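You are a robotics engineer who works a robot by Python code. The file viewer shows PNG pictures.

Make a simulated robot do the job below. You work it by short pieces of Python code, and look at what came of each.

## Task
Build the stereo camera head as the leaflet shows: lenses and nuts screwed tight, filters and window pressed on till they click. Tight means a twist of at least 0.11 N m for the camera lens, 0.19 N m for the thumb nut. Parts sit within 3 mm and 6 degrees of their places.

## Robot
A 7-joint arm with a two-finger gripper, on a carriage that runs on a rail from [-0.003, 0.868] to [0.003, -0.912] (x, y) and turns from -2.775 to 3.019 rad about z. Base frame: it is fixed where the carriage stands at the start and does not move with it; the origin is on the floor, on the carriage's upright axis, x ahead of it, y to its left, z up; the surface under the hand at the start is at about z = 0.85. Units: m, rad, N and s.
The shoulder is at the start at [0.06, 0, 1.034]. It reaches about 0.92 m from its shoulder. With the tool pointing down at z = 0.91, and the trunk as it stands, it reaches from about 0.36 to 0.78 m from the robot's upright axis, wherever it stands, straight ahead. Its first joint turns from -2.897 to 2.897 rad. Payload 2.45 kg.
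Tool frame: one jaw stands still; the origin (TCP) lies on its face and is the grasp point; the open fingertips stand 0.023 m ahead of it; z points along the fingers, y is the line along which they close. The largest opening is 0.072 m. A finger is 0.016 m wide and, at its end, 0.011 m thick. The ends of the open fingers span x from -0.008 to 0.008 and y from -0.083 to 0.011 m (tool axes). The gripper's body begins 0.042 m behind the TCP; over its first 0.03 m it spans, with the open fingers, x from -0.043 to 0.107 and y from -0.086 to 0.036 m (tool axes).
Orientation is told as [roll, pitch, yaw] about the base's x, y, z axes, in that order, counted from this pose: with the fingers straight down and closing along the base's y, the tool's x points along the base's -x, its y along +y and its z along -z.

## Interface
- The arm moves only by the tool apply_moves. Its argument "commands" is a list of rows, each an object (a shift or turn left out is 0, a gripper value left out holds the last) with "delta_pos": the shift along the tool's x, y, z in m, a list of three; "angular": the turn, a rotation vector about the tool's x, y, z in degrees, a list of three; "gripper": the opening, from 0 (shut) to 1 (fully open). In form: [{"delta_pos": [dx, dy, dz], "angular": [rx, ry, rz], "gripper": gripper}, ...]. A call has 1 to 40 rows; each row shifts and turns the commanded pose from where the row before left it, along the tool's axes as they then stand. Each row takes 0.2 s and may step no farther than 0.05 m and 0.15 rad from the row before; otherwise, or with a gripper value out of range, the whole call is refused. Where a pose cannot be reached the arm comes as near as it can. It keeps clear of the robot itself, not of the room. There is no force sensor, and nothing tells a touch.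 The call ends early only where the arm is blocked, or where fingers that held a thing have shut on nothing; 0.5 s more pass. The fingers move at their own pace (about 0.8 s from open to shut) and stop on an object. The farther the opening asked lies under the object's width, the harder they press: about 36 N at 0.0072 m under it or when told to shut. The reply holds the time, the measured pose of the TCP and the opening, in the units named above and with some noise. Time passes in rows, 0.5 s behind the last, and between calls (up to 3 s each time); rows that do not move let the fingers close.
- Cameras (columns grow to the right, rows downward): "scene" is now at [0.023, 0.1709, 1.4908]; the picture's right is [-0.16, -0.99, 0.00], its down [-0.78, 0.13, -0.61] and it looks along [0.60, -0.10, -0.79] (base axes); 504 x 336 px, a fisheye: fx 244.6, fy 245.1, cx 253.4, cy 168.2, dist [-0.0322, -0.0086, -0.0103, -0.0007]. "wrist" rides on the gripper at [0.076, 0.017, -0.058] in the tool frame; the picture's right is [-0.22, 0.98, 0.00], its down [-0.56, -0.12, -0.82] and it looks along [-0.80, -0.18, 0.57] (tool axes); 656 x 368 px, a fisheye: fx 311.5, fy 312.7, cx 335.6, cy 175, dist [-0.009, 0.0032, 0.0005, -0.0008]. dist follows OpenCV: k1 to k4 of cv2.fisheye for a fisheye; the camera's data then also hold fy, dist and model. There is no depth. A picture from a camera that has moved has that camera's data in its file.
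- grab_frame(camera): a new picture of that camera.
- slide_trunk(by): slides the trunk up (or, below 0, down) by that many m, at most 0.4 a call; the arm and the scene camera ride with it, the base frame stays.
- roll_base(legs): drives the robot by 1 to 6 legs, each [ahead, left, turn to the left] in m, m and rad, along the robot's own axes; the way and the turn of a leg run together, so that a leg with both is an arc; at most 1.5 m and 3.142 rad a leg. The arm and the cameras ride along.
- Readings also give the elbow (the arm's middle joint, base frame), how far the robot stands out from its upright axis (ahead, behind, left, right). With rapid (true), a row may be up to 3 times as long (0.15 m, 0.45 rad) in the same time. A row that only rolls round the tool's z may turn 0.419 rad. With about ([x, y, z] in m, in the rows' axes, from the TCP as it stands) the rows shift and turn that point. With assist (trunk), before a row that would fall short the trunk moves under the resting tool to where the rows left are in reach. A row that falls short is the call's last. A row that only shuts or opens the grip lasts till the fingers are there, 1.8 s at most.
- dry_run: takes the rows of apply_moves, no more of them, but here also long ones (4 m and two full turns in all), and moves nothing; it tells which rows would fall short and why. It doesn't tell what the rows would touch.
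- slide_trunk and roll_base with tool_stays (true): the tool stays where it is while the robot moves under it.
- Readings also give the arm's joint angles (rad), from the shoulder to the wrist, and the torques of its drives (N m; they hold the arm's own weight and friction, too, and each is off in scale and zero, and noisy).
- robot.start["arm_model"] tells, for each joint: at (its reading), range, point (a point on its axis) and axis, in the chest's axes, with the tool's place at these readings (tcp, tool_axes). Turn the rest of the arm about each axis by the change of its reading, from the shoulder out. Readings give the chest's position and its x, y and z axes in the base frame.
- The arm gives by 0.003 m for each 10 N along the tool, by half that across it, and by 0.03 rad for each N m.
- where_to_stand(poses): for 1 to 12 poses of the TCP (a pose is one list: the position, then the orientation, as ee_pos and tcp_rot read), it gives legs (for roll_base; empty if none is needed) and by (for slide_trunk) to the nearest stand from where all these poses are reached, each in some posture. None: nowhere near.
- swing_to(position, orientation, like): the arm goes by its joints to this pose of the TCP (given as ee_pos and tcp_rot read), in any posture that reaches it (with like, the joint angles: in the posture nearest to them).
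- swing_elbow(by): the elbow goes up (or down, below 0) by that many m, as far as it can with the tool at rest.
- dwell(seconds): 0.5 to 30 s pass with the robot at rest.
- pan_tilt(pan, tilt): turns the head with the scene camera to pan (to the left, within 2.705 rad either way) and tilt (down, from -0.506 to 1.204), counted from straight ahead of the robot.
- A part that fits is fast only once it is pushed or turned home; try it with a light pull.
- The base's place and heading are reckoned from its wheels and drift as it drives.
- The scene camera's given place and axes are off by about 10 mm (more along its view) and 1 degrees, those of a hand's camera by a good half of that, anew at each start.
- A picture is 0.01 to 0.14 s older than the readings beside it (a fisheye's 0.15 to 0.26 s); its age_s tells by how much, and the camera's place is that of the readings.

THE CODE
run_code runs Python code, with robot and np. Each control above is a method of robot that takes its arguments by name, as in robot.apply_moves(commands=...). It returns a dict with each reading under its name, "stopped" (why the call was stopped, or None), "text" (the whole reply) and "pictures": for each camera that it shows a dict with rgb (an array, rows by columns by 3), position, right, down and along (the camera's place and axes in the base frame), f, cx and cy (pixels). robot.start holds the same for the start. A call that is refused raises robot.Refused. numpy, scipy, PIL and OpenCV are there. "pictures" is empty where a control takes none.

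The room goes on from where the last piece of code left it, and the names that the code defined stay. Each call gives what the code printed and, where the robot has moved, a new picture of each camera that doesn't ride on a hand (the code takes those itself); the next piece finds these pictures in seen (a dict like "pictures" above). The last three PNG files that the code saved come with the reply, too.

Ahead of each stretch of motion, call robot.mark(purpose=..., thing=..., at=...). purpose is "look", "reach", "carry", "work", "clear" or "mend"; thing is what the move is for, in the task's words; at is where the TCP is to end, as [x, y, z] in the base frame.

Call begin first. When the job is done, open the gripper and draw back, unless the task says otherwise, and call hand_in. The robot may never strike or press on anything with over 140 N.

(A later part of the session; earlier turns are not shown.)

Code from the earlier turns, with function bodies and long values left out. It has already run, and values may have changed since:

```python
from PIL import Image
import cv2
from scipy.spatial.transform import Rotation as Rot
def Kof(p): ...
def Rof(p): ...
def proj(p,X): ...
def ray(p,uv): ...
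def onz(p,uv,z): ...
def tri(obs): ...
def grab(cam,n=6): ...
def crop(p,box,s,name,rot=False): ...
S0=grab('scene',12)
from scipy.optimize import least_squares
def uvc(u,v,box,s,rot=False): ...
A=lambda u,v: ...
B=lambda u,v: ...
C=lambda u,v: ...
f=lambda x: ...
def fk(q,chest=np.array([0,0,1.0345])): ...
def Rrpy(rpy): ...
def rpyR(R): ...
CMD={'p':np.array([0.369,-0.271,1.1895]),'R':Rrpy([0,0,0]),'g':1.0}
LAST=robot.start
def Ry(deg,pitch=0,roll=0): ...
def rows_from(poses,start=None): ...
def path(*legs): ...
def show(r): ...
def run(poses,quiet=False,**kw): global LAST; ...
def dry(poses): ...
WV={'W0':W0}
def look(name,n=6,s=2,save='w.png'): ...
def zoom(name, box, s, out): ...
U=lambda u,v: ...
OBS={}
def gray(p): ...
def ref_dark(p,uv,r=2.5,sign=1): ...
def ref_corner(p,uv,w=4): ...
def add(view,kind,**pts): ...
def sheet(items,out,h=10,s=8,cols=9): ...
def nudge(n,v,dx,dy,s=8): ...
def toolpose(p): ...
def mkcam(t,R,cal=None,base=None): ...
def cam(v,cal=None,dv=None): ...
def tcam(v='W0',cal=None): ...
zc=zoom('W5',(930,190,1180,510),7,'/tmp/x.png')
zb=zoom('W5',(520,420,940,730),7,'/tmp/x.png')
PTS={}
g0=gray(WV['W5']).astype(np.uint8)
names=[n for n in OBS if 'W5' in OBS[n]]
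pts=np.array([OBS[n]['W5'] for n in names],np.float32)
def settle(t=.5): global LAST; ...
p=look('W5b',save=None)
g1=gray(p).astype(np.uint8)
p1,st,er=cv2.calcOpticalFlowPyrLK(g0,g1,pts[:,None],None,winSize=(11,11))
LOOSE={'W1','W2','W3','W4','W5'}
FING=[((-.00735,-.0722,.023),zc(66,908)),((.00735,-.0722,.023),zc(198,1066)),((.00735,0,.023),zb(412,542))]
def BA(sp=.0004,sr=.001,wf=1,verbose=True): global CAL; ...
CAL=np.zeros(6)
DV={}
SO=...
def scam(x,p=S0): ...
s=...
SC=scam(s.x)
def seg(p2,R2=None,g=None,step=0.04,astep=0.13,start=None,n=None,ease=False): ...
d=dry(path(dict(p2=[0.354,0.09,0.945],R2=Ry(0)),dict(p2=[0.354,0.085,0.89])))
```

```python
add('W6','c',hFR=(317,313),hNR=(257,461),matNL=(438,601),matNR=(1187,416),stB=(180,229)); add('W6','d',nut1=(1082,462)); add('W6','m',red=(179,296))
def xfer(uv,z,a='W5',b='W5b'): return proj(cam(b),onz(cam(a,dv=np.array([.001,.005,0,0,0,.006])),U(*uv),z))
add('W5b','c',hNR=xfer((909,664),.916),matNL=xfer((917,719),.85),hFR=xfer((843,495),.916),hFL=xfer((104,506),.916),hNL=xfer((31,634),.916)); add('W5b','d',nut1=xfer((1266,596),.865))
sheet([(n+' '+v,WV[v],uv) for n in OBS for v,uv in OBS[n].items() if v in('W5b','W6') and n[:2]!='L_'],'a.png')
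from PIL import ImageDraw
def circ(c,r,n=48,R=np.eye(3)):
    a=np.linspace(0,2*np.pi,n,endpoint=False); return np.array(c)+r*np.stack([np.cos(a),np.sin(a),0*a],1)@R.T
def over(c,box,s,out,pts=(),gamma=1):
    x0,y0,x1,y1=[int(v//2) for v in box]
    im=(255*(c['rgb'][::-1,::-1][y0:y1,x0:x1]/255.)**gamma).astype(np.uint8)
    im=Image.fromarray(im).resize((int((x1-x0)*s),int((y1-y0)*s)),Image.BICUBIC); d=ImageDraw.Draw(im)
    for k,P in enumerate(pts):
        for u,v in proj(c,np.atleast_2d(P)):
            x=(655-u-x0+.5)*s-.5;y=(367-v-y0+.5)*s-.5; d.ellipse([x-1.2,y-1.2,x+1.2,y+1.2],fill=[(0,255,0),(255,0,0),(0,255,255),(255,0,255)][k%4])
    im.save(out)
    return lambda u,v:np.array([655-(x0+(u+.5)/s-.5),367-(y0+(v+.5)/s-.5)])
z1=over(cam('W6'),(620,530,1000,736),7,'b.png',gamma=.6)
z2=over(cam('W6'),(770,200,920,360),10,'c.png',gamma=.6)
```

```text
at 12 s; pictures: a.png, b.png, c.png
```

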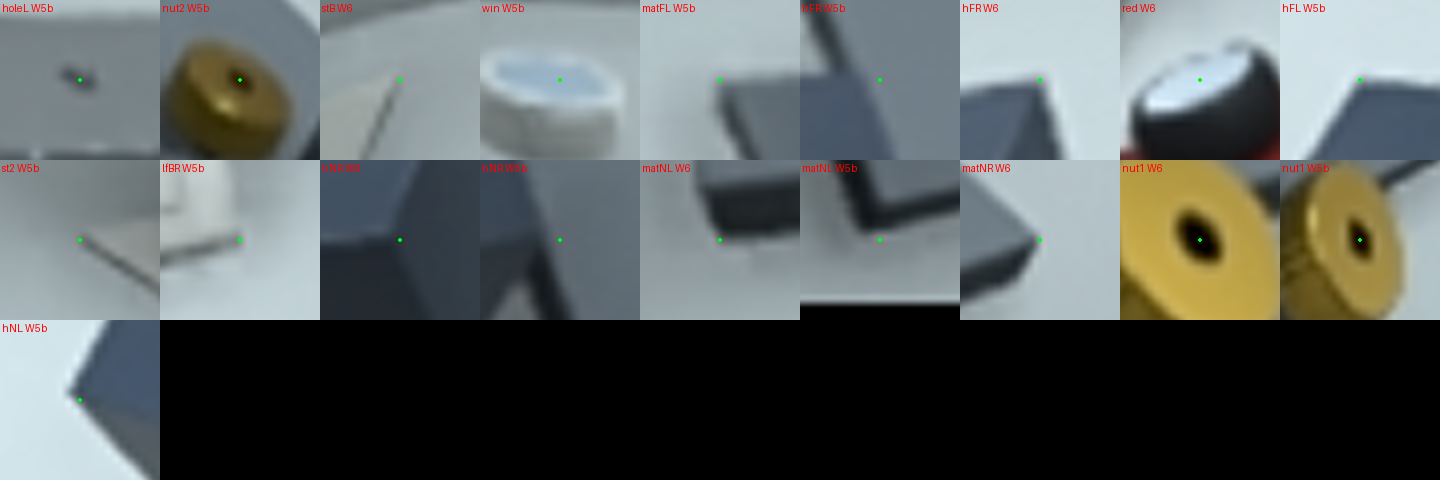

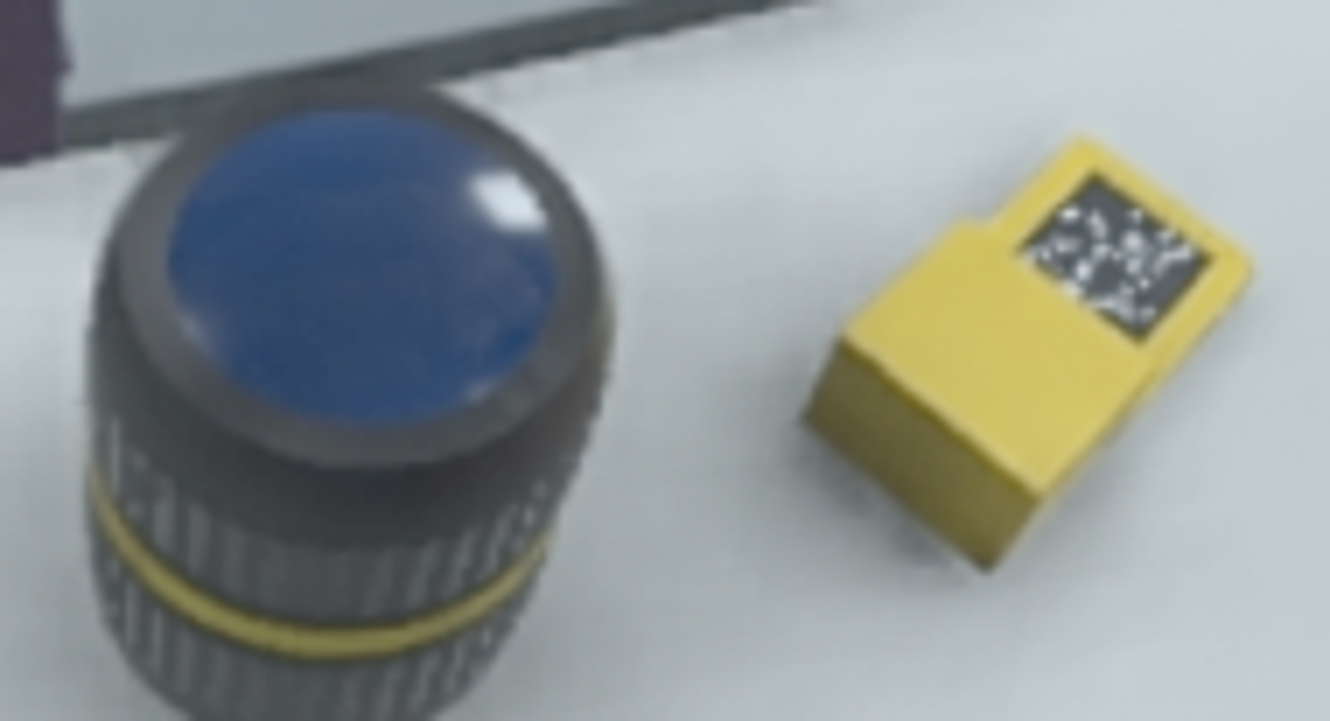

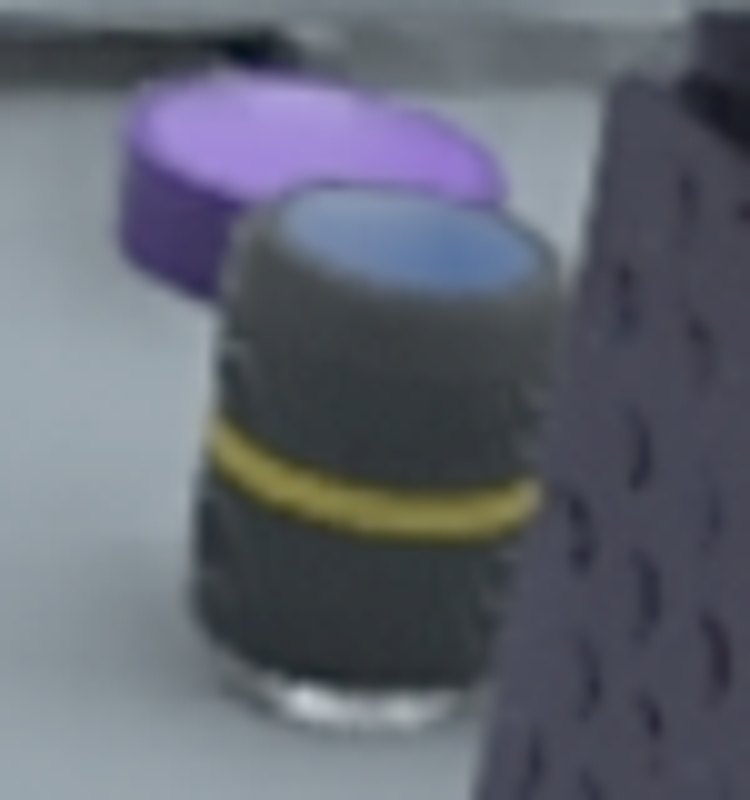

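```python
nudge('hFR','W5b',-21,-6);nudge('win','W5b',-7,-1);nudge('hNR','W5b',-22,-3);nudge('hNR','W6',-4,-2);nudge('matNL','W5b',-17,-8);nudge('hNL','W5b',-12,-7);nudge('holeL','W5b',-2,-2)
add('W6','m',lens2=z2(410,238)); add('W0','m',lens2=C(668,734)); add('W1','m',lens2=(645,627)); add('W2','m',lens2=(1096,581))
BA()
def fitc(c,uvs,z):
    P=onz(c,np.array(uvs),z)[:,:2]; s=np.linalg.lstsq(np.c_[2*P,np.ones(len(P))],(P**2).sum(1),rcond=None)[0]
    r=np.sqrt(s[2]+s[0]**2+s[1]**2); return np.round(np.r_[s[:2],z,r,np.std(np.linalg.norm(P-s[:2],axis=1))],5)
c6=cam('W6')
for z in [.896,.899,.902]:
    print(fitc(c6,[z1(*q) for q in [(167,262),(362,108),(560,280),(360,427),(220,150),(500,380)]],z))
print('l2 glass',fitc(c6,[z2(*q) for q in [(277,215),(400,186),(542,265),(440,290)]],PTS['lens2'][2]))
def lensm(x,y,zb): return [circ([x,y,zb],.0115),circ([x,y,zb+.008],.015),circ([x,y,zb+.025],.015),circ([x,y,zb+.048],.0135)]
f=fitc(c6,[z1(*q) for q in [(167,262),(362,108),(560,280),(360,427),(220,150),(500,380)]],.899)
over(c6,(620,530,1000,736),7,'b.png',lensm(f[0],f[1],.85),gamma=.6)
over(c6,(770,200,920,360),10,'c.png',lensm(*PTS['lens2'][:2],.854),gamma=.6)
```

```text
cal mm [-4.78 -3.12 -0.48] deg [-0.09 -0.46 -0.54] sd [0.66 0.44 0.69] [0.11 0.22 0.13] cost 18.8 dof 204
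fingers [array([-0.3, -0.2]), array([ 0.1, -0.2]), array([0.1, 0.3])]
holeL [0.6967 0.0246 0.8731] res [0.2, 0.2, 0.1, 0.2, 0.3]
holeR [ 0.697  -0.1133  0.8736] res [0.0, 0.0]
sp2 [0.5835 0.042  0.8861] res [0.1, 0.1, 0.1, 0.0]
nut2 [ 0.5452 -0.1454  0.8698] res [0.2, 0.1, 0.2, 0.0]
matFR [ 0.7435 -0.215   0.8556] res [0.1, 0.1]
stB [0.8779 0.4651 0.8504] res [0.1, 0.1, 0.1]
win [0.8578 0.0183 0.8646] res [0.1, 0.2, 0.2]
f1 [ 0.6138 -0.0914  0.8692] res [0.4, 0.4, 0.1]
matFL [0.7409 0.1449 0.8551] res [0.1, 0.2, 0.1]
hFR [0.4678 0.1738 0.9177] res [0.2, 0.3, 0.2, 0.3, 0.1]
red [0.554  0.2808 0.8994] res [0.0, 0.1, 0.0, 0.1]
hFL [0.4654 0.4928 0.9184] res [0.2, 0.0, 0.1]
st2 [ 0.7994 -0.5804  0.8456] res [0.2, 0.2]
lfBR [0.6965 0.3989 0.8518] res [0.1, 0.1]
hNR [0.3938 0.1732 0.9166] res [0.3, 0.4]
matNL [0.4013 0.1423 0.8485] res [0.2, 0.3]
nut1 [ 0.3923 -0.0991  0.8627] res [0.0, 0.0]
lens2 [ 0.5167 -0.046   0.9009] res [0.1, 0.2, 0.2, 0.2]
W0 [-0.01  0.11 -0.01] [ 0.01  0.01 -0.01]
W1 [-0.43 -6.38  1.18] [ 0.    0.13 -0.11]
W2 [-0.8  -5.19  0.55] [-0.02  0.07  0.05]
W3 [-6.56 -5.13  0.63] [-0.04  0.1  -0.05]
W4 [1.22 2.77 1.4 ] [ 0.28 -0.15  0.46]
W5b [0.19 0.21 0.19] [-0.   -0.    0.01]
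W6 [-0.16 -0.26 -0.19] [-0.02 -0.02 -0.01]
[3.5324e-01 7.1300e-02 8.9600e-01 1.1770e-02 1.2000e-04]
[3.5126e-01 7.2210e-02 8.9900e-01 1.1440e-02 1.2000e-04]
[3.4929e-01 7.3120e-02 9.0200e-01 1.1110e-02 1.1000e-04]
l2 glass [ 5.1741e-01 -4.6320e-02  9.0092e-01  1.2970e-02  2.3000e-04]
at 12 s; pictures: b.png, c.png
```

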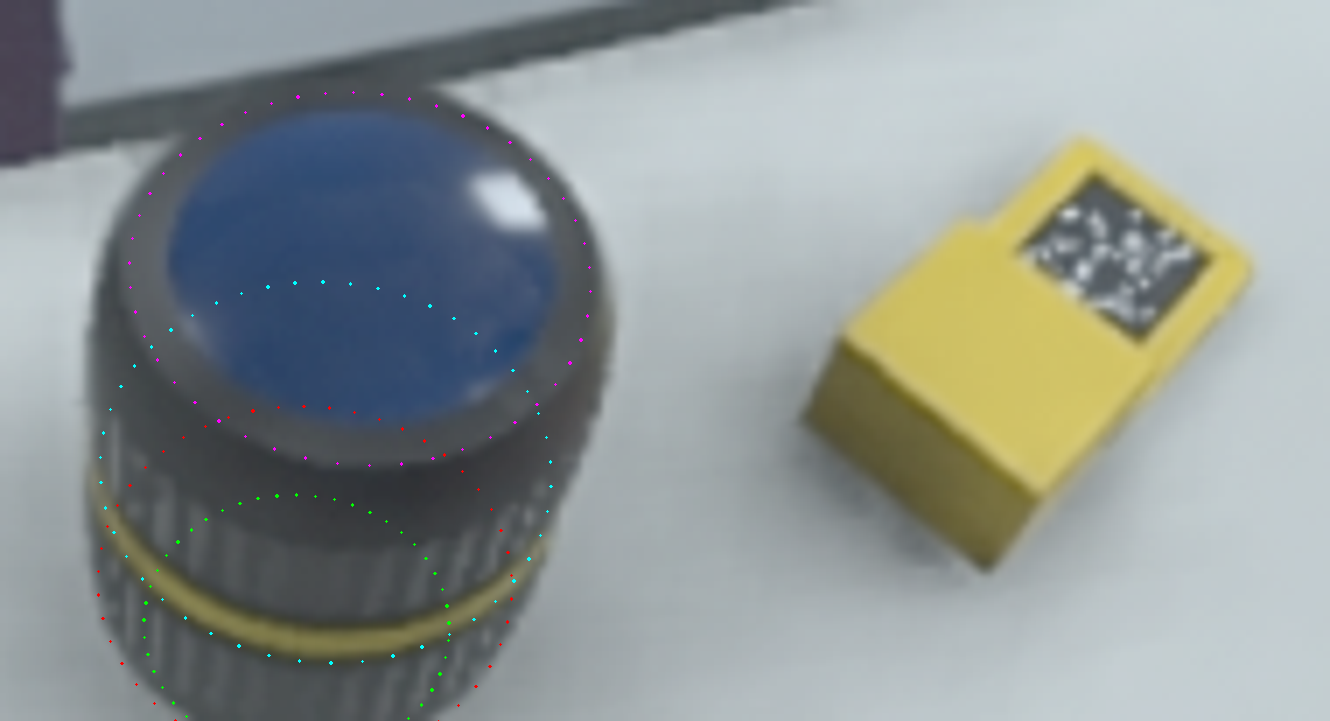

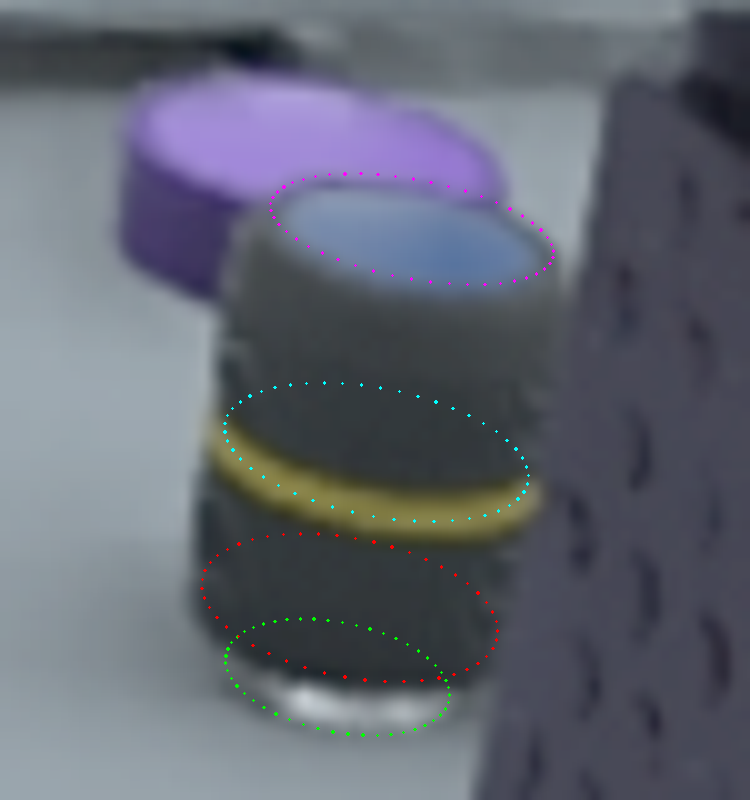

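```python
robot.mark(purpose='reach',thing='camera lens',at=[0.355,0.089,0.894])
run(seg([0.355,0.0895,0.894],step=.02,ease=True),quiet=True); settle()
look('W7'); c7=cam('W7'); print(c7['t'])
def lensm(x,y,zb): return [circ([x,y,zb],.0115),circ([x,y,zb+.008],.0165),circ([x,y,zb+.025],.0165),circ([x,y,zb+.046],.012)]
z1=over(c7,(560,280,960,640),6,'b.png',lensm(.354,.071,.85),gamma=.6)
```

```text
t 13.3 pos [0.3541, 0.0901, 0.8955] rpy [-0.1  0.   0.1] w 0.043 | err mm [-0.9  0.6  1.5] deg [-0.11 -0.    0.11] | stopped None
   q [0.084, 0.471, 0.452, 2.505, -0.859, 0.333, 0.993] tau [-0.12, -10.27, 2.66, -2.76, -0.03, 0.1, 0.13]
[0.35504324 0.08990594 0.8949985 ]
at 13 s; pictures: scene, w.png, b.png
```

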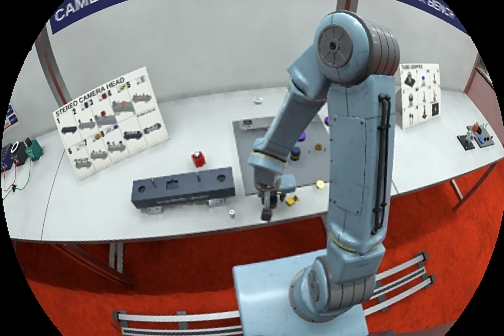

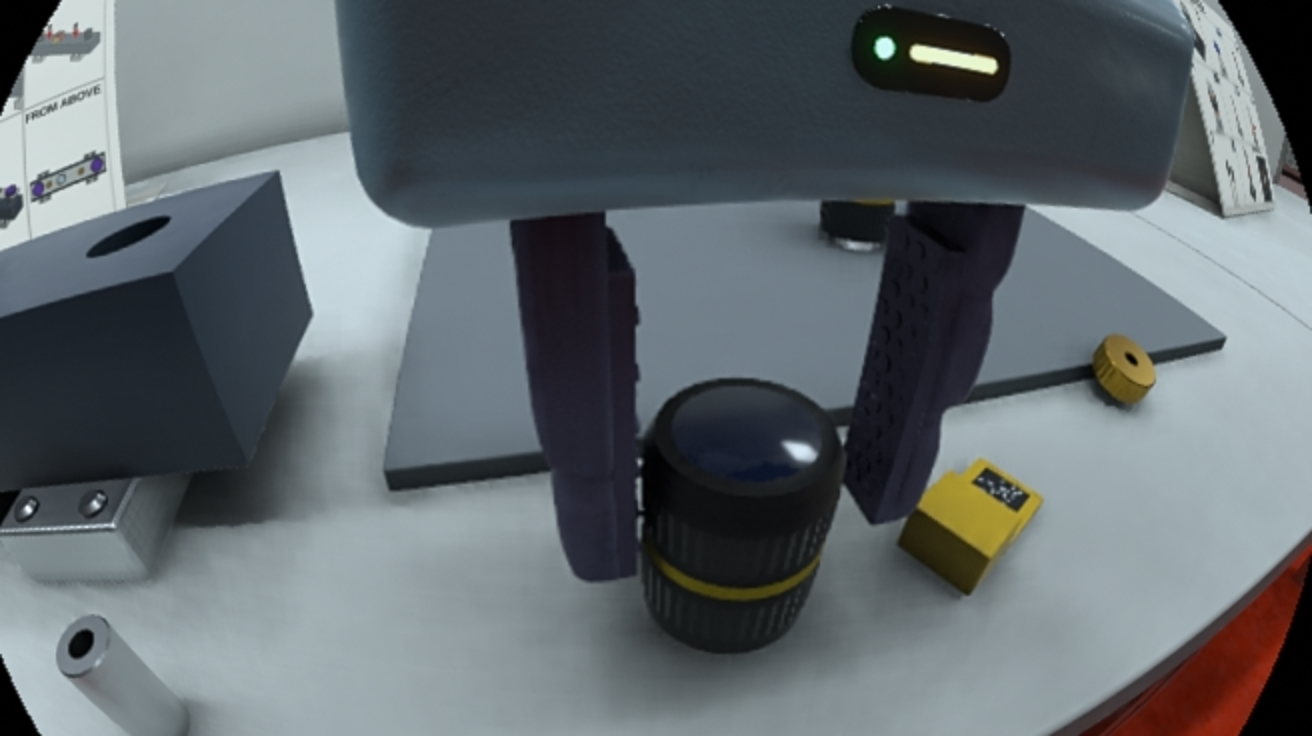

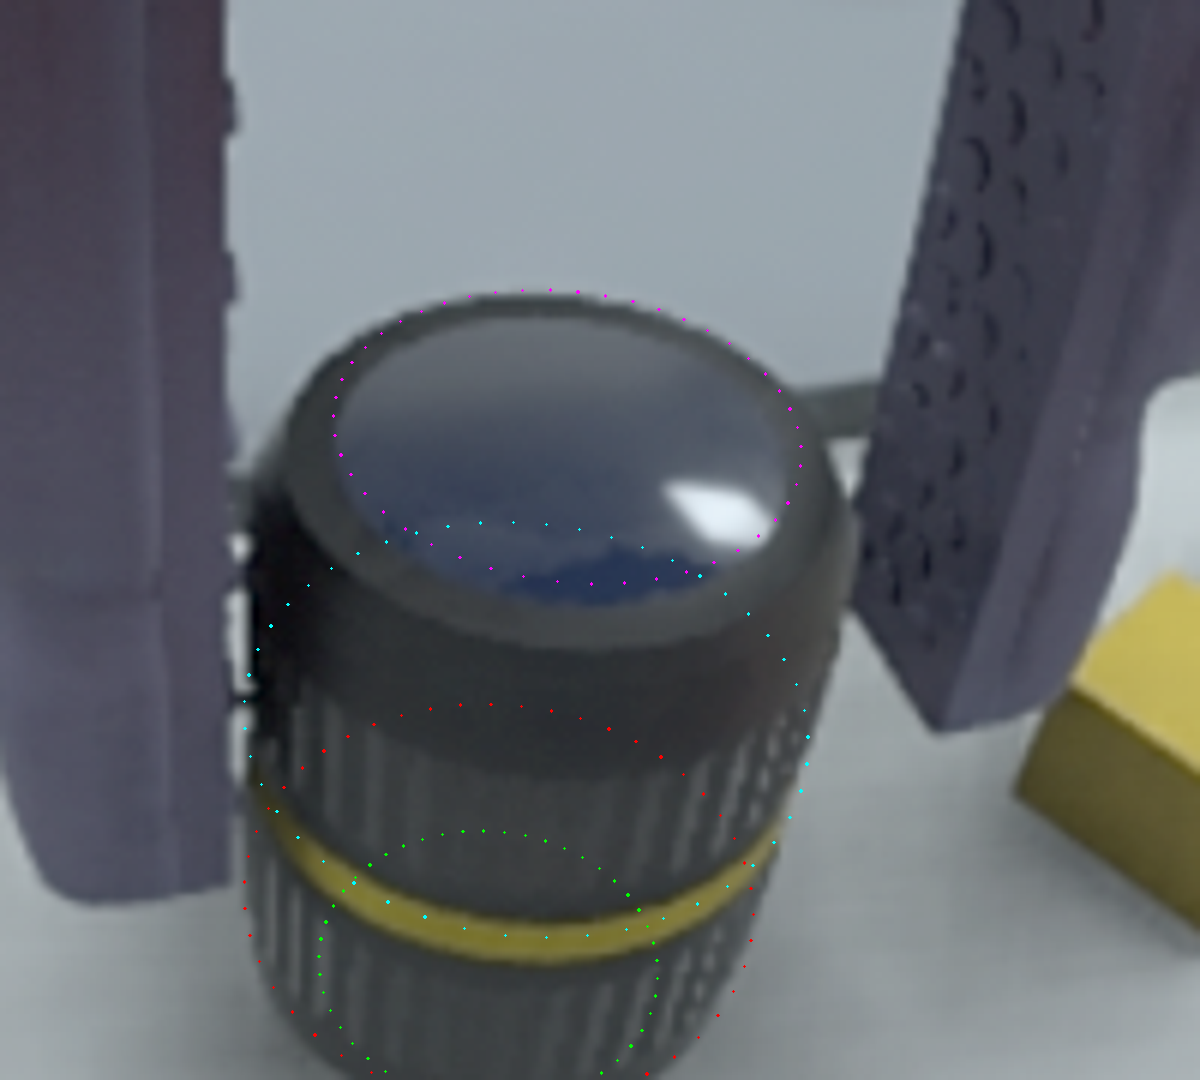

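```python
add('W7','c',hFR=(279,170),hNR=(173,273),matNL=(389,491),matNR=(1225,338),hFRb=(313,314),hNRb=(247,467),yNL=(898,542),yNR=(969,594)); add('W7','d',nut1=(1131,358))
add('W6','c',hFRb=(353,430),hNRb=(321,592),yNL=(849,650),yNR=(903,694))
sheet([(n+' '+v,WV[v],uv) for n in OBS for v,uv in OBS[n].items() if v in('W7','W6') and 'W7' in OBS[n]],'a.png')
BA()
def fitc3(obs,x0,r=None):
    def f(x): return np.concatenate([np.linalg.norm(onz(c,np.array(uv),x[2])[:,:2]-x[:2],axis=1)-(x[3] if r is None else r) for c,uv in obs])*1e3
    s=least_squares(f,x0); return np.round(s.x,5),round(float(np.std(s.fun)),2)
def Z(box,s):
    x0,y0,x1,y1=[int(v//2) for v in box]
    return lambda u,v:np.array([655-(x0+(u+.5)/s-.5),367-(y0+(v+.5)/s-.5)])
z6=Z((620,530,1000,736),7)
G6=[z6(*q) for q in [(167,262),(362,108),(560,280),(360,427),(220,150),(500,380)]]
G7=[z1(*q) for q in [(333,435),(540,317),(787,475),(590,605),(400,345),(420,560),(700,360),(735,565)]]
print(fitc3([(cam('W6'),G6),(cam('W7'),G7)],[.354,.071,.895,.012]),cam('W7')['t'])
```

```text
cal mm [-4.68 -3.14 -0.46] deg [-0.1  -0.5  -0.56] sd [0.61 0.43 0.66] [0.1  0.17 0.12] cost 25.5 dof 217
fingers [array([-0.3, -0.3]), array([ 0.1, -0.2]), array([0.1, 0.3])]
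holeL [0.6967 0.0249 0.8734] res [0.2, 0.2, 0.1, 0.2, 0.3]
holeR [ 0.6972 -0.1131  0.8739] res [0.0, 0.0]
sp2 [0.5836 0.0422 0.8864] res [0.1, 0.1, 0.1, 0.0]
nut2 [ 0.5454 -0.1452  0.8699] res [0.2, 0.1, 0.2, 0.0]
matFR [ 0.7438 -0.2147  0.8558] res [0.1, 0.1]
stB [0.8779 0.4655 0.8509] res [0.1, 0.1, 0.1]
win [0.8578 0.0186 0.865 ] res [0.1, 0.2, 0.2]
f1 [ 0.6139 -0.0911  0.8694] res [0.4, 0.4, 0.1]
matFL [0.7409 0.1452 0.8556] res [0.1, 0.2, 0.1]
hFR [0.4678 0.1738 0.9179] res [0.2, 0.3, 0.2, 0.4, 0.3, 0.2]
red [0.5539 0.2809 0.8998] res [0.0, 0.1, 0.0, 0.1]
hFL [0.4652 0.4928 0.9187] res [0.2, 0.0, 0.1]
st2 [ 0.7999 -0.5802  0.8457] res [0.2, 0.2]
lfBR [0.6964 0.399  0.8523] res [0.1, 0.1]
hNR [0.3936 0.1733 0.9172] res [0.3, 0.6, 0.3]
matNL [0.4013 0.1425 0.8485] res [0.2, 0.6, 0.3]
matNR [ 0.4045 -0.2173  0.8549] res [0.1, 0.0]
nut1 [ 0.3923 -0.0982  0.8632] res [0.2, 0.0, 0.2]
lens2 [ 0.5169 -0.0458  0.9011] res [0.1, 0.2, 0.1, 0.2]
hFRb [0.4706 0.1745 0.8671] res [0.2, 0.2]
hNRb [0.3958 0.1748 0.8653] res [0.3, 0.4]
yNL [0.3585 0.0271 0.8491] res [0.1, 0.1]
yNR [0.3385 0.0187 0.8502] res [0.1, 0.2]
W0 [-0.01  0.15 -0.01] [ 0.02  0.02 -0.  ]
W1 [-0.42 -6.34  1.19] [ 0.01  0.13 -0.1 ]
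W2 [-0.85 -5.19  0.64] [-0.02  0.07  0.06]
W3 [-6.8  -5.19  0.95] [-0.05  0.09 -0.05]
W4 [1.11 2.69 1.59] [ 0.28 -0.16  0.47]
W5b [0.17 0.16 0.29] [ 0.   -0.    0.02]
W6 [-0.04 -0.09 -0.04] [-0.  0. -0.]
W7 [-0.09 -0.16 -0.26] [-0.03 -0.02 -0.02]
(array([0.35562, 0.07039, 0.89273, 0.01207]), 0.13) [0.354955   0.08974926 0.89474139]
at 13 s; pictures: a.png
```

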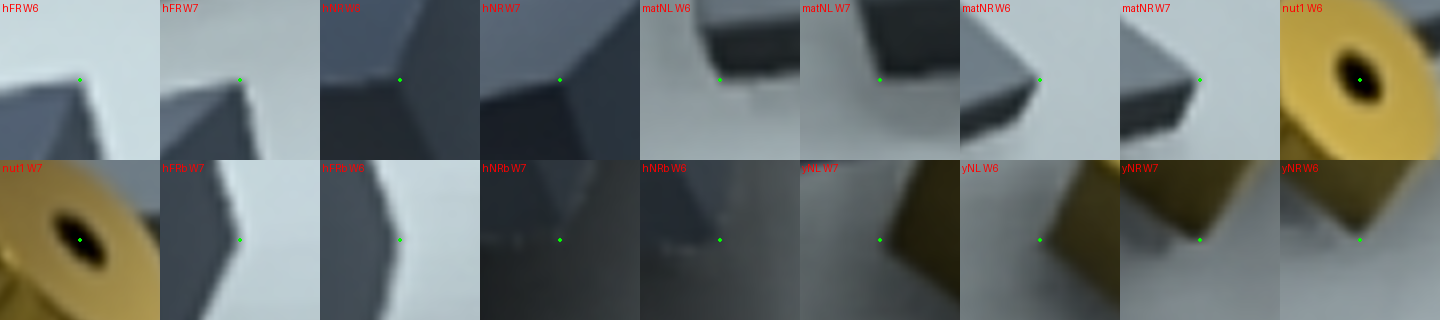

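```python
def hold(g=None,n=1): return [(CMD['p'].copy(),CMD['R'].copy(),g)]*n
def mm(w): return w/72.2
P=seg(CMD['p']+[0,-.0028,-.001]); P+=[(P[-1][0],P[-1][1],mm(28))]
run(P,quiet=True); settle()
look('W8'); c8=tcam('W8')
z1=over(c8,(560,300,920,680),6,'b.png',[circ([0,-.016,.001],.012)],gamma=.6)
za=over(cam('W5b'),(700,520,850,650),12,'a.png',gamma=.7)
zb_=over(cam('W5b'),(60,470,400,660),8,'c.png',gamma=.7)
```

```text
t 14.6 pos [0.3549, 0.0869, 0.8936] rpy [-0.1  0.1  0.1] w 0.0319 | err mm [-0.1  0.2  0.6] deg [-0.11  0.11  0.11] | stopped None
   q [0.084, 0.475, 0.44, 2.506, -0.867, 0.325, 0.995] tau [-0.03, -9.94, 2.6, -2.32, -0.04, 0.04, 0.12]
at 15 s; pictures: scene, b.png, a.png, c.png
```

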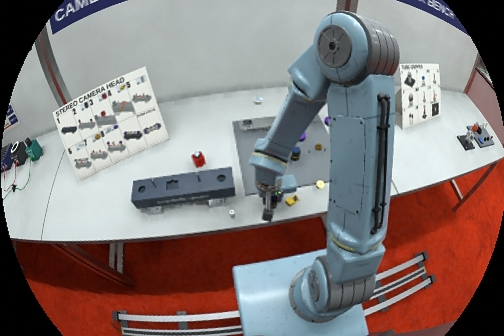

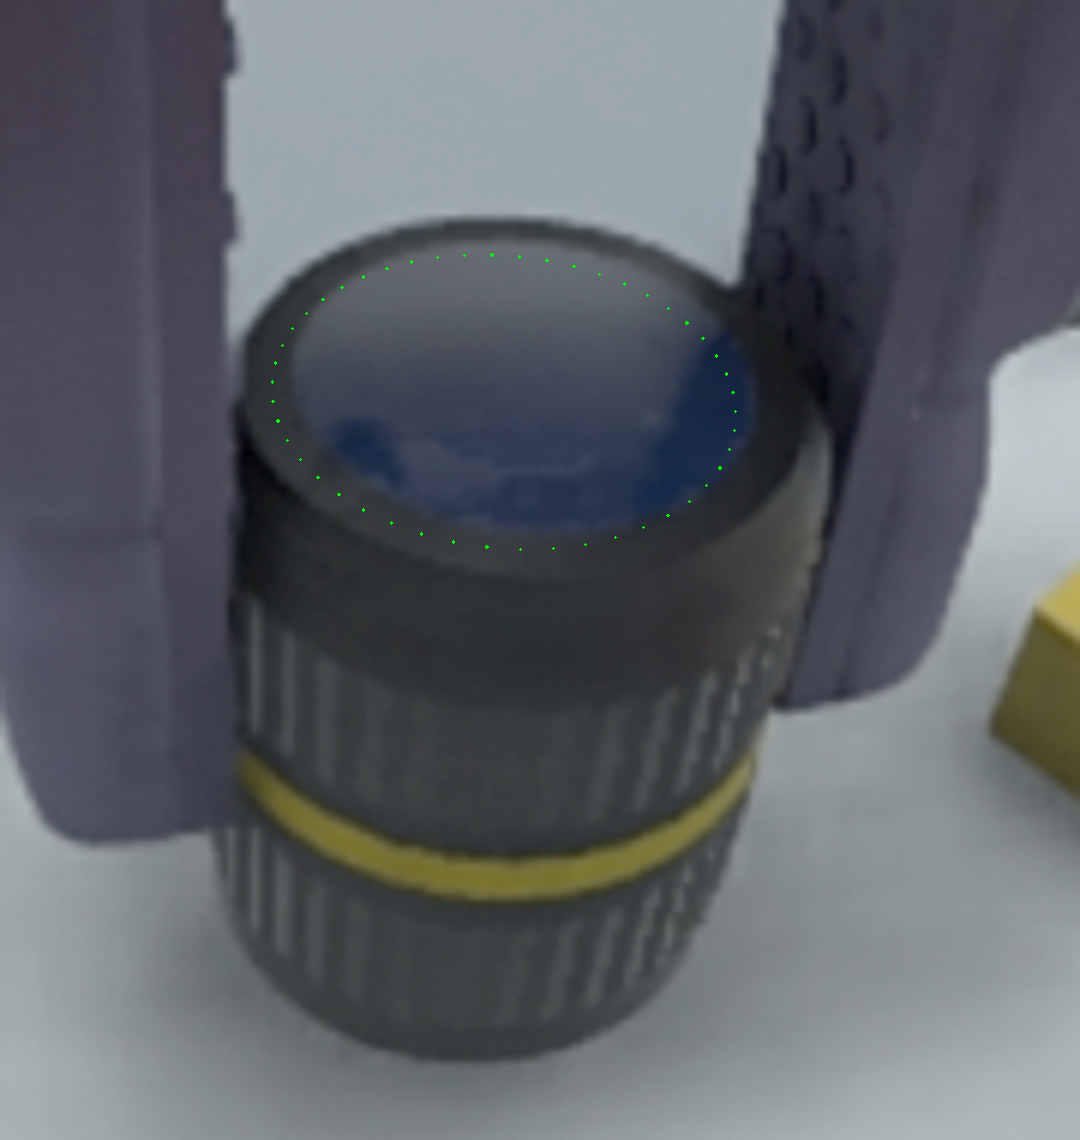

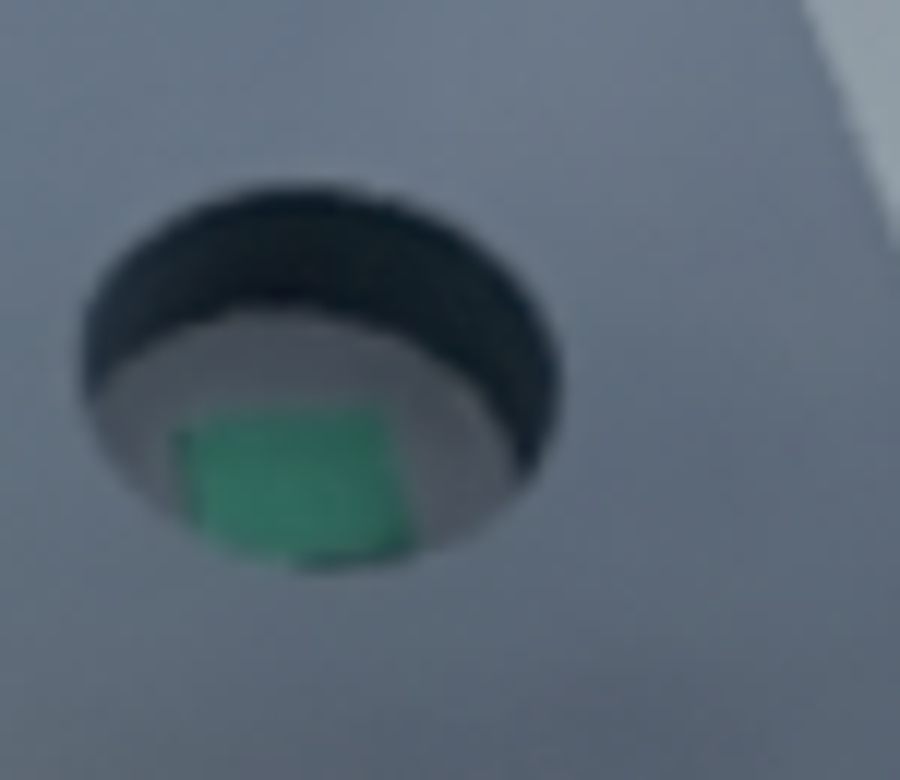

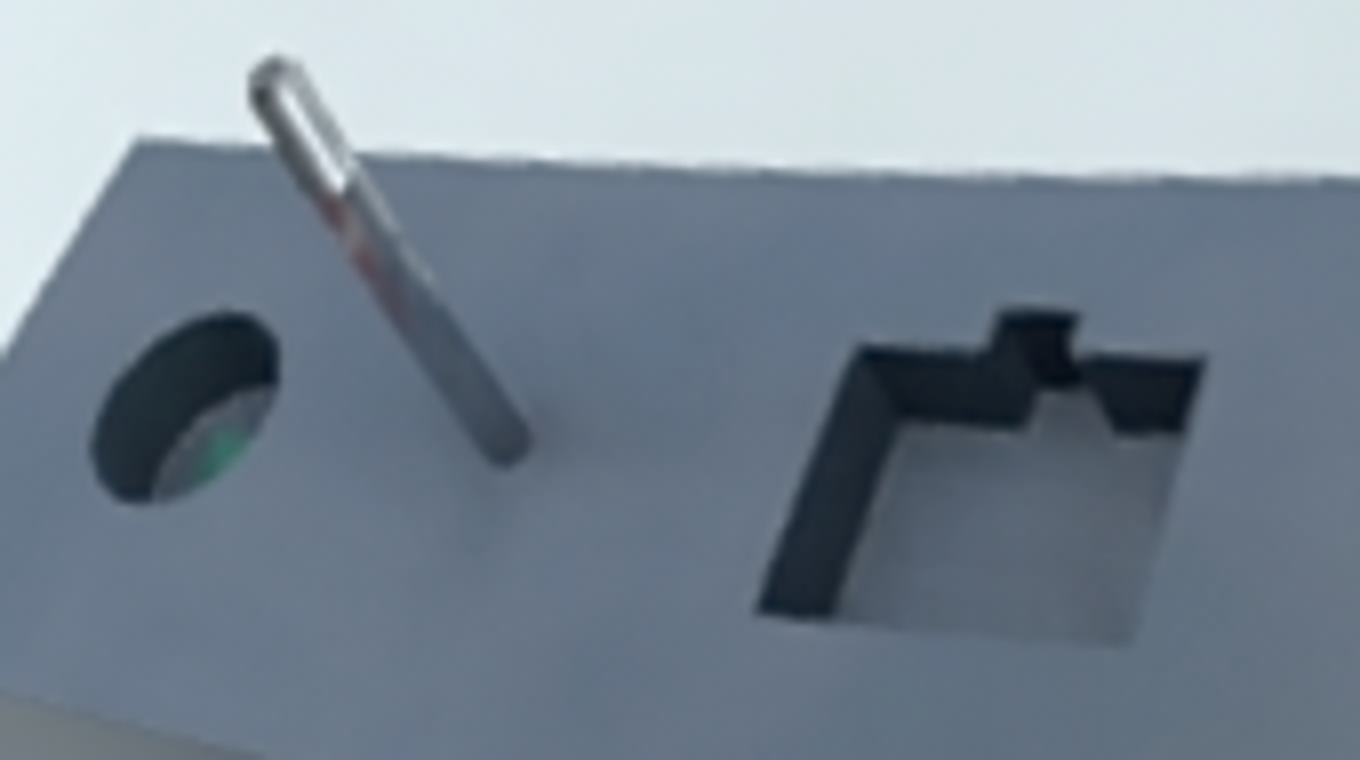

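```python
from scipy.ndimage import map_coordinates, gaussian_filter1d
def edges(c,P,Pout,w=2.5,sign=0,minc=3):
    # P: model points, Pout: points just outside; returns subpixel edge uv, validity
    uv=proj(c,P); n=proj(c,Pout)-uv; n/=np.linalg.norm(n,axis=1)[:,None]
    t=np.arange(-w,w+.01,.1); S=uv[:,None]+t[None,:,None]*n[:,None]
    im=c['rgb'].astype(float)
    V=np.stack([map_coordinates(im[...,k],[S[...,1],S[...,0]],order=3,mode='nearest') for k in range(3)],-1)
    D=gaussian_filter1d(V,4,axis=1,order=1,mode='nearest')*10
    M=np.linalg.norm(D,axis=-1)/1.732 if sign==0 else sign*D.mean(-1)
    j=M.argmax(1); ok=(j>1)&(j<len(t)-2)&(M.max(1)>minc)&(uv[:,1]>2)&(uv[:,0]>2)&(uv[:,0]<653)
    return uv+t[j][:,None]*n,ok
def circedge(c,x,w=2.5,sign=0,minc=3,arc=None):
    P=circ(x[:3],x[3],60); uv,ok=edges(c,P,circ(x[:3],x[3]*1.02,60),w,sign,minc)
    if arc is not None:
        a=np.arange(60)*6; ok&=np.any([((a-lo)%360)<=((hi-lo)%360) for lo,hi in arc],0)
    return uv[ok]
def autoc(cs,x0,z=None,r=None,w=3,sign=0,minc=3,arc=None):
    x=np.array(x0,float)
    if z is not None: x[2]=z
    if r is not None: x[3]=r
    free=[0,1]+([2] if z is None else [])+([3] if r is None else [])
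    for ww in [w,w*.6,1.2]:
        E=[(c,circedge(c,x,ww,sign,minc,arc)) for c in cs]
        def f(y):
            xx=x.copy(); xx[free]=y
            return np.concatenate([np.linalg.norm(onz(c,uv,xx[2])[:,:2]-xx[:2],axis=1)-xx[3] for c,uv in E if len(uv)])*1e3
        s=least_squares(f,x[free],loss='cauchy',f_scale=.2,x_scale=1e-3); x[free]=s.x
    print('circle',np.round(x,5),'n',[len(e[1]) for e in E],'mad mm',round(float(np.median(abs(s.fun))),3)); return x
ZH=.9175
hR=fitc(cam('W5b'),[za(*q) for q in [(80,360),(300,183),(563,385),(340,575)]],ZH)
hL=fitc(cam('W5b'),[zb_(*q) for q in [(90,450),(230,310),(281,365),(140,505),(140,355),(240,457)]],ZH)
hR=autoc([cam('W5b')],hR[:4],z=ZH); autoc([cam('W6')],hR,z=ZH); autoc([cam('W5b'),cam('W6'),cam('W7')],hR)
hL=autoc([cam('W5b')],hL[:4],z=ZH); autoc([cam('W2')],hL,z=ZH)
print('pocket',np.round(onz(cam('W5b'),np.array([zb_(*q) for q in [(858,344),(1210,357),(1133,645),(752,613),(999,309),(1080,312),(505,442)]]),ZH),4))
g=fitc(c8,[z1(*q) for q in [(290,365),(500,237),(756,395),(540,533),(350,465),(690,500),(380,262),(660,275)]],0.001);print(g)
autoc([c8],g[:4],r=.01207)
LO=np.array([0,-.0163,0])
def tp(c,yaw,off): 
    R=Ry(yaw); return np.array(c)-R@off,R
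def arcpath(c0,c1,y0,y1,off,n,g=None):
    return [(*tp(np.array(c0)+(np.array(c1)-c0)*i/n,y0+(y1-y0)*i/n,off),g) for i in range(1,n+1)]
c0=CMD['p']+CMD['R']@LO
P=arcpath(c0,[.37,.085,.985],0,40,LO,5)+arcpath([.37,.085,.985],[.431,.209,1.0],40,190,LO,18)
dry(P)
```

```text
circle [0.43075 0.20806 0.9175  0.01314] n [60] mad mm 0.081
circle [0.43094 0.20903 0.9175  0.01299] n [60] mad mm 0.106
circle [0.43053 0.20835 0.91768 0.01301] n [60, 60, 60] mad mm 0.222
circle [0.42913 0.45955 0.9175  0.01303] n [60] mad mm 0.076
circle [0.42851 0.45893 0.9175  0.01297] n [60] mad mm 0.111
pocket [[0.4451 0.377  0.9175]
 [0.4454 0.3403 0.9175]
 [0.4148 0.3398 0.9175]
 [0.4145 0.3771 0.9175]
 [0.4502 0.3633 0.9175]
 [0.4502 0.3547 0.9175]
 [0.43   0.4131 0.9175]]
[-0.00113 -0.01755  0.001    0.01224  0.00011]
circle [-0.00022 -0.01712  0.00035  0.01207] n [53] mad mm 0.053
every row is in reach
at 15 s; pictures: scene
```

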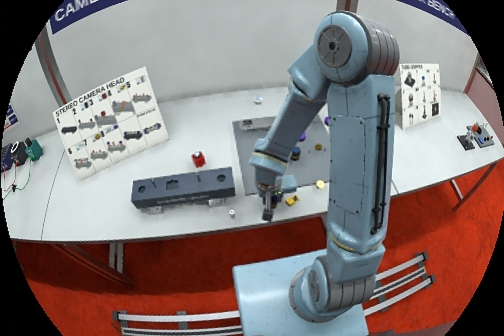

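```python
robot.mark(purpose='carry',thing='camera lens',at=tp([.4307,.2083,.962],200,LO)[0].tolist())
P=arcpath(c0,c0+[.003,.002,.03],0,0,LO,2)+arcpath(c0+[.003,.002,.03],[.375,.095,.99],0,45,LO,6)+arcpath([.375,.095,.99],[.4307,.2083,.998],45,200,LO,19)
run(P,quiet=True); settle(); look('W9'); print(cam('W9')['t'])
z1=over(cam('W9'),(560,500,900,736),7,'b.png',[circ([.4307,.2083,ZH],.013)],gamma=.6)
```

```text
time_s: 15.8
ee_pos: [0.3593, 0.0969, 0.9507]
tcp_rot: [-0.006, -0.002, 0.303]
grip_width: 0.028
joint angles: [0.34, 0.37, 0.771, 2.447, -0.723, 0.569, 0.468]
joint torques: [-0.06, -7.71, 2.63, -3.81, -0.13, -0.07, 0.14]
elbow: [0.231, -0.0327, 1.4048]
joints allow a turn about the tool's z of: [5.76, -3.84]
trunk travel left (down, up): [-0.517, 0.073]
robot x, y, heading: [-0.0, -0.0018, -0.001]
stands out: [0.424, 0.228, 1.079, 1.122]
chest position: [-0.0003, -0.0002, 1.0334]
chest axes: [[1.0, 0.0, 0.0001], [0.0, 1.0, 0.0], [-0.0001, 0.0, 1.0]]
head pan, tilt: [-0.162, 0.911]
stopped in row 5: the held thing left the tool; the commanded pose is now the measured one
t 15.8 pos [0.3593, 0.0969, 0.9507] rpy [-0.3 -0.1 17.4] w 0.028 | err mm [-77.  -96.1 -47.3] deg [ -0.34   0.45 177.36] | stopped stopped in row 5: the held thing left the tool; the commanded pose is now the measured one
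   q [0.34, 0.37, 0.771, 2.447, -0.723, 0.569, 0.468] tau [-0.06, -7.71, 2.63, -3.81, -0.13, -0.07, 0.14]
Traceback (most recent call last):
  File "code21", line 4, in <module>
    run(P,quiet=True); settle(); look('W9'); print(cam('W9')['t'])
    ~~~^^^^^^^^^^^^^^
  File "code4", line 41, in run
    print(r['text']); show(r); raise RuntimeError('stopped')
                               ^^^^^^^^^^^^^^^^^^^^^^^^^^^^^
RuntimeError: stopped
at 16 s; pictures: scene
```

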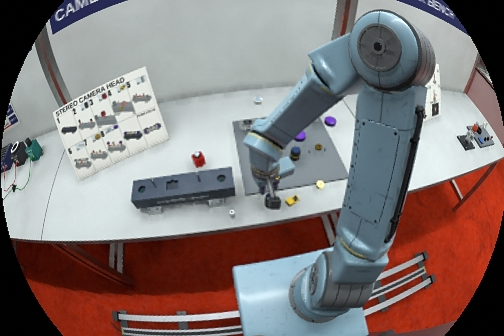

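```python
def sync(r=None):
    r=LAST if r is None else r
    CMD['p']=np.array(r['ee_pos']); CMD['R']=Rrpy(r['tcp_rot'])
sync(); robot.mark(purpose='mend',thing='camera lens',at=LAST['ee_pos'])
settle(); look('W9')
S=grab('scene'); crop(S,(220,160,340,240),9,'a.png')
```

```text
t 16.3 pos [0.3593, 0.0969, 0.9507] rpy [-0.3  0.  17.5] w 0.028 | err mm [0. 0. 0.] deg [-0.03  0.11  0.17] | stopped None
   q [0.34, 0.37, 0.771, 2.447, -0.723, 0.569, 0.468] tau [0.2, -8.14, 2.59, -3.84, -0.03, -0.05, 0.24]
at 16 s; pictures: scene, w.png, a.png
```

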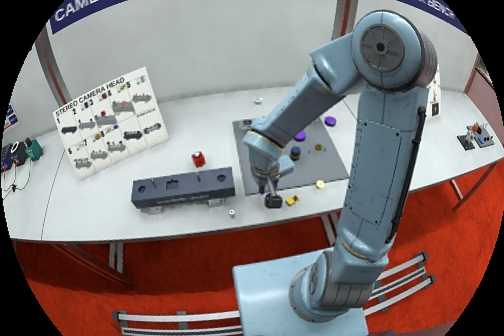

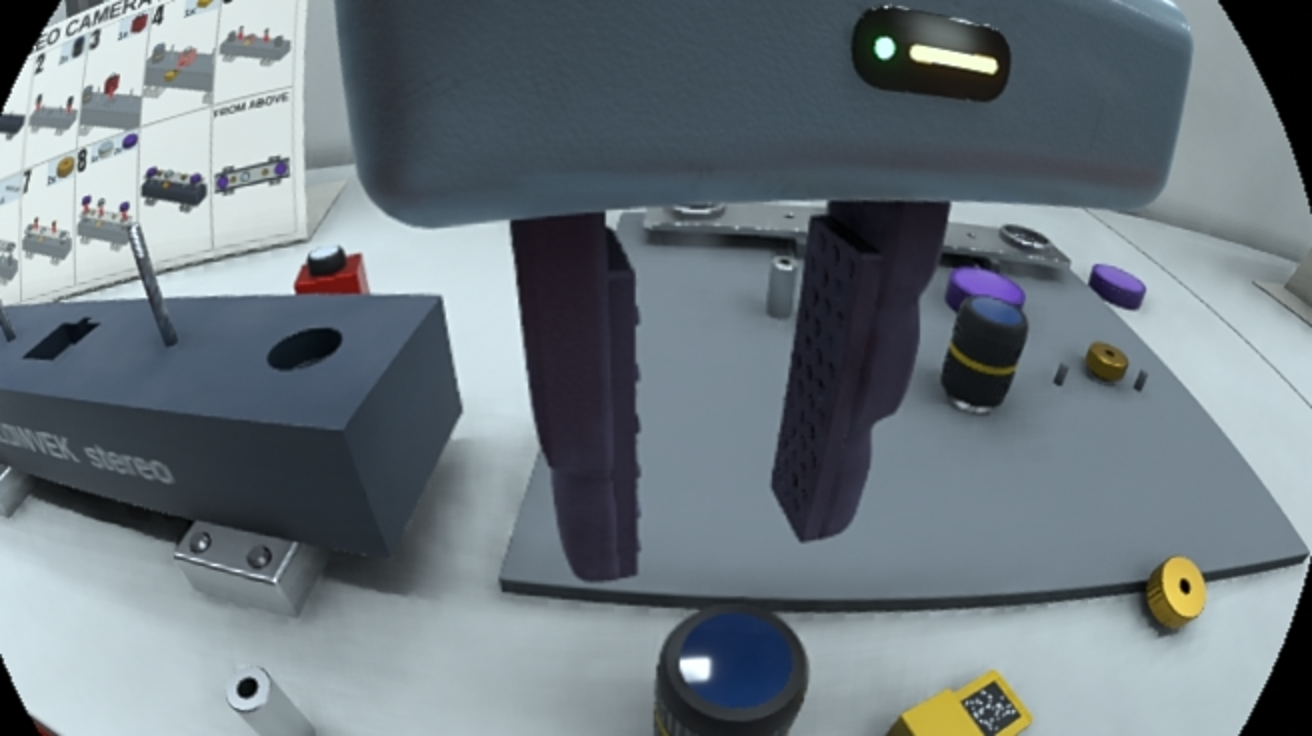

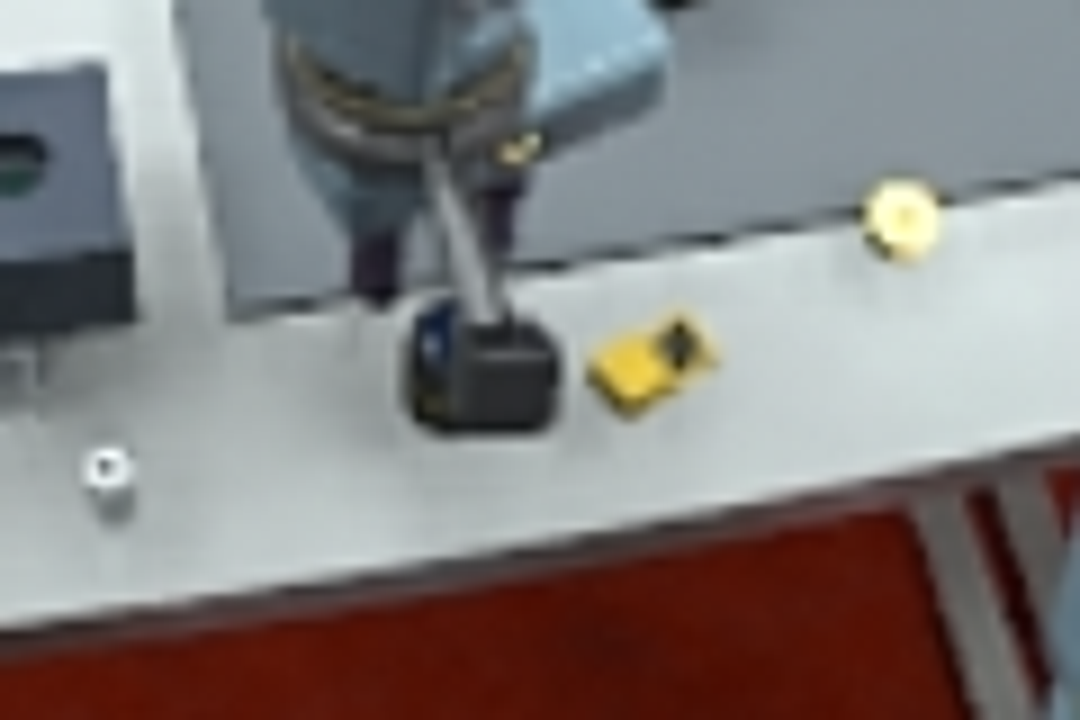

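```python
add('W9','c',hFR=(441,295),hNR=(344,430),matNL=(502,590),hFRb=(463,411),hNRb=(390,556),st2=(1252,283),matFL=(620,210)); add('W9','d',nut1=(1185,586),nut2=(1109,351),sp2=(785,261))
add('W9','m',lens2=(995,310))
BA(verbose=False)
c9=cam('W9'); x=onz(c9,U(736,660),.893); L1=autoc([c9],[*x,.012],z=.893); autoc([c9],hR,z=ZH)
LO=np.array([0,-.0168,0])
if np.hypot(L1[0]-.355,L1[1]-.07)<.012:
    robot.mark(purpose='mend',thing='camera lens',at=tp([L1[0],L1[1],.890],17.5,LO)[0].tolist())
    a,R=tp([L1[0],L1[1],.935],17.5,np.array([0,-.020,0])); b=a.copy(); b[2]=.890
    P=path(dict(p2=a,R2=R,g=mm(43),n=3),dict(p2=b,step=.02,ease=True),dict(p2=tp([L1[0],L1[1],.889],17.5,LO)[0]))
    run(P,quiet=True); settle(); look('W10'); 
    autoc([cam('W10')],L1,r=.01207); print(cam('W10')['t']+cam('W10')['R']@LO)
```

```text
cal mm [-4.74 -3.   -0.57] deg [-0.09 -0.45 -0.51] sd [0.59 0.42 0.62] [0.09 0.16 0.12] cost 38.7 dof 239
fingers [array([-0.2, -0.2]), array([ 0.1, -0.1]), array([-0.2,  0.3])]
circle [0.35771 0.07403 0.893   0.01197] n [60] mad mm 0.049
circle [0.4312  0.20882 0.9175  0.01302] n [60] mad mm 0.137
t 18.9 pos [0.3546, 0.0891, 0.8885] rpy [-0.2  0.  17.5] w 0.0427 | err mm [ 1.9 -1.  -0.5] deg [-0.22 -0.07  0.03] | stopped None
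   q [0.086, 0.494, 0.459, 2.51, -0.963, 0.323, 0.799] tau [0.27, -10.01, 2.43, -2.63, -0.1, 0.06, 0.11]
circle [0.35886 0.07312 0.89245 0.01207] n [57] mad mm 0.061
[0.35987081 0.07408013 0.88791461]
at 19 s; pictures: scene, w.png
```

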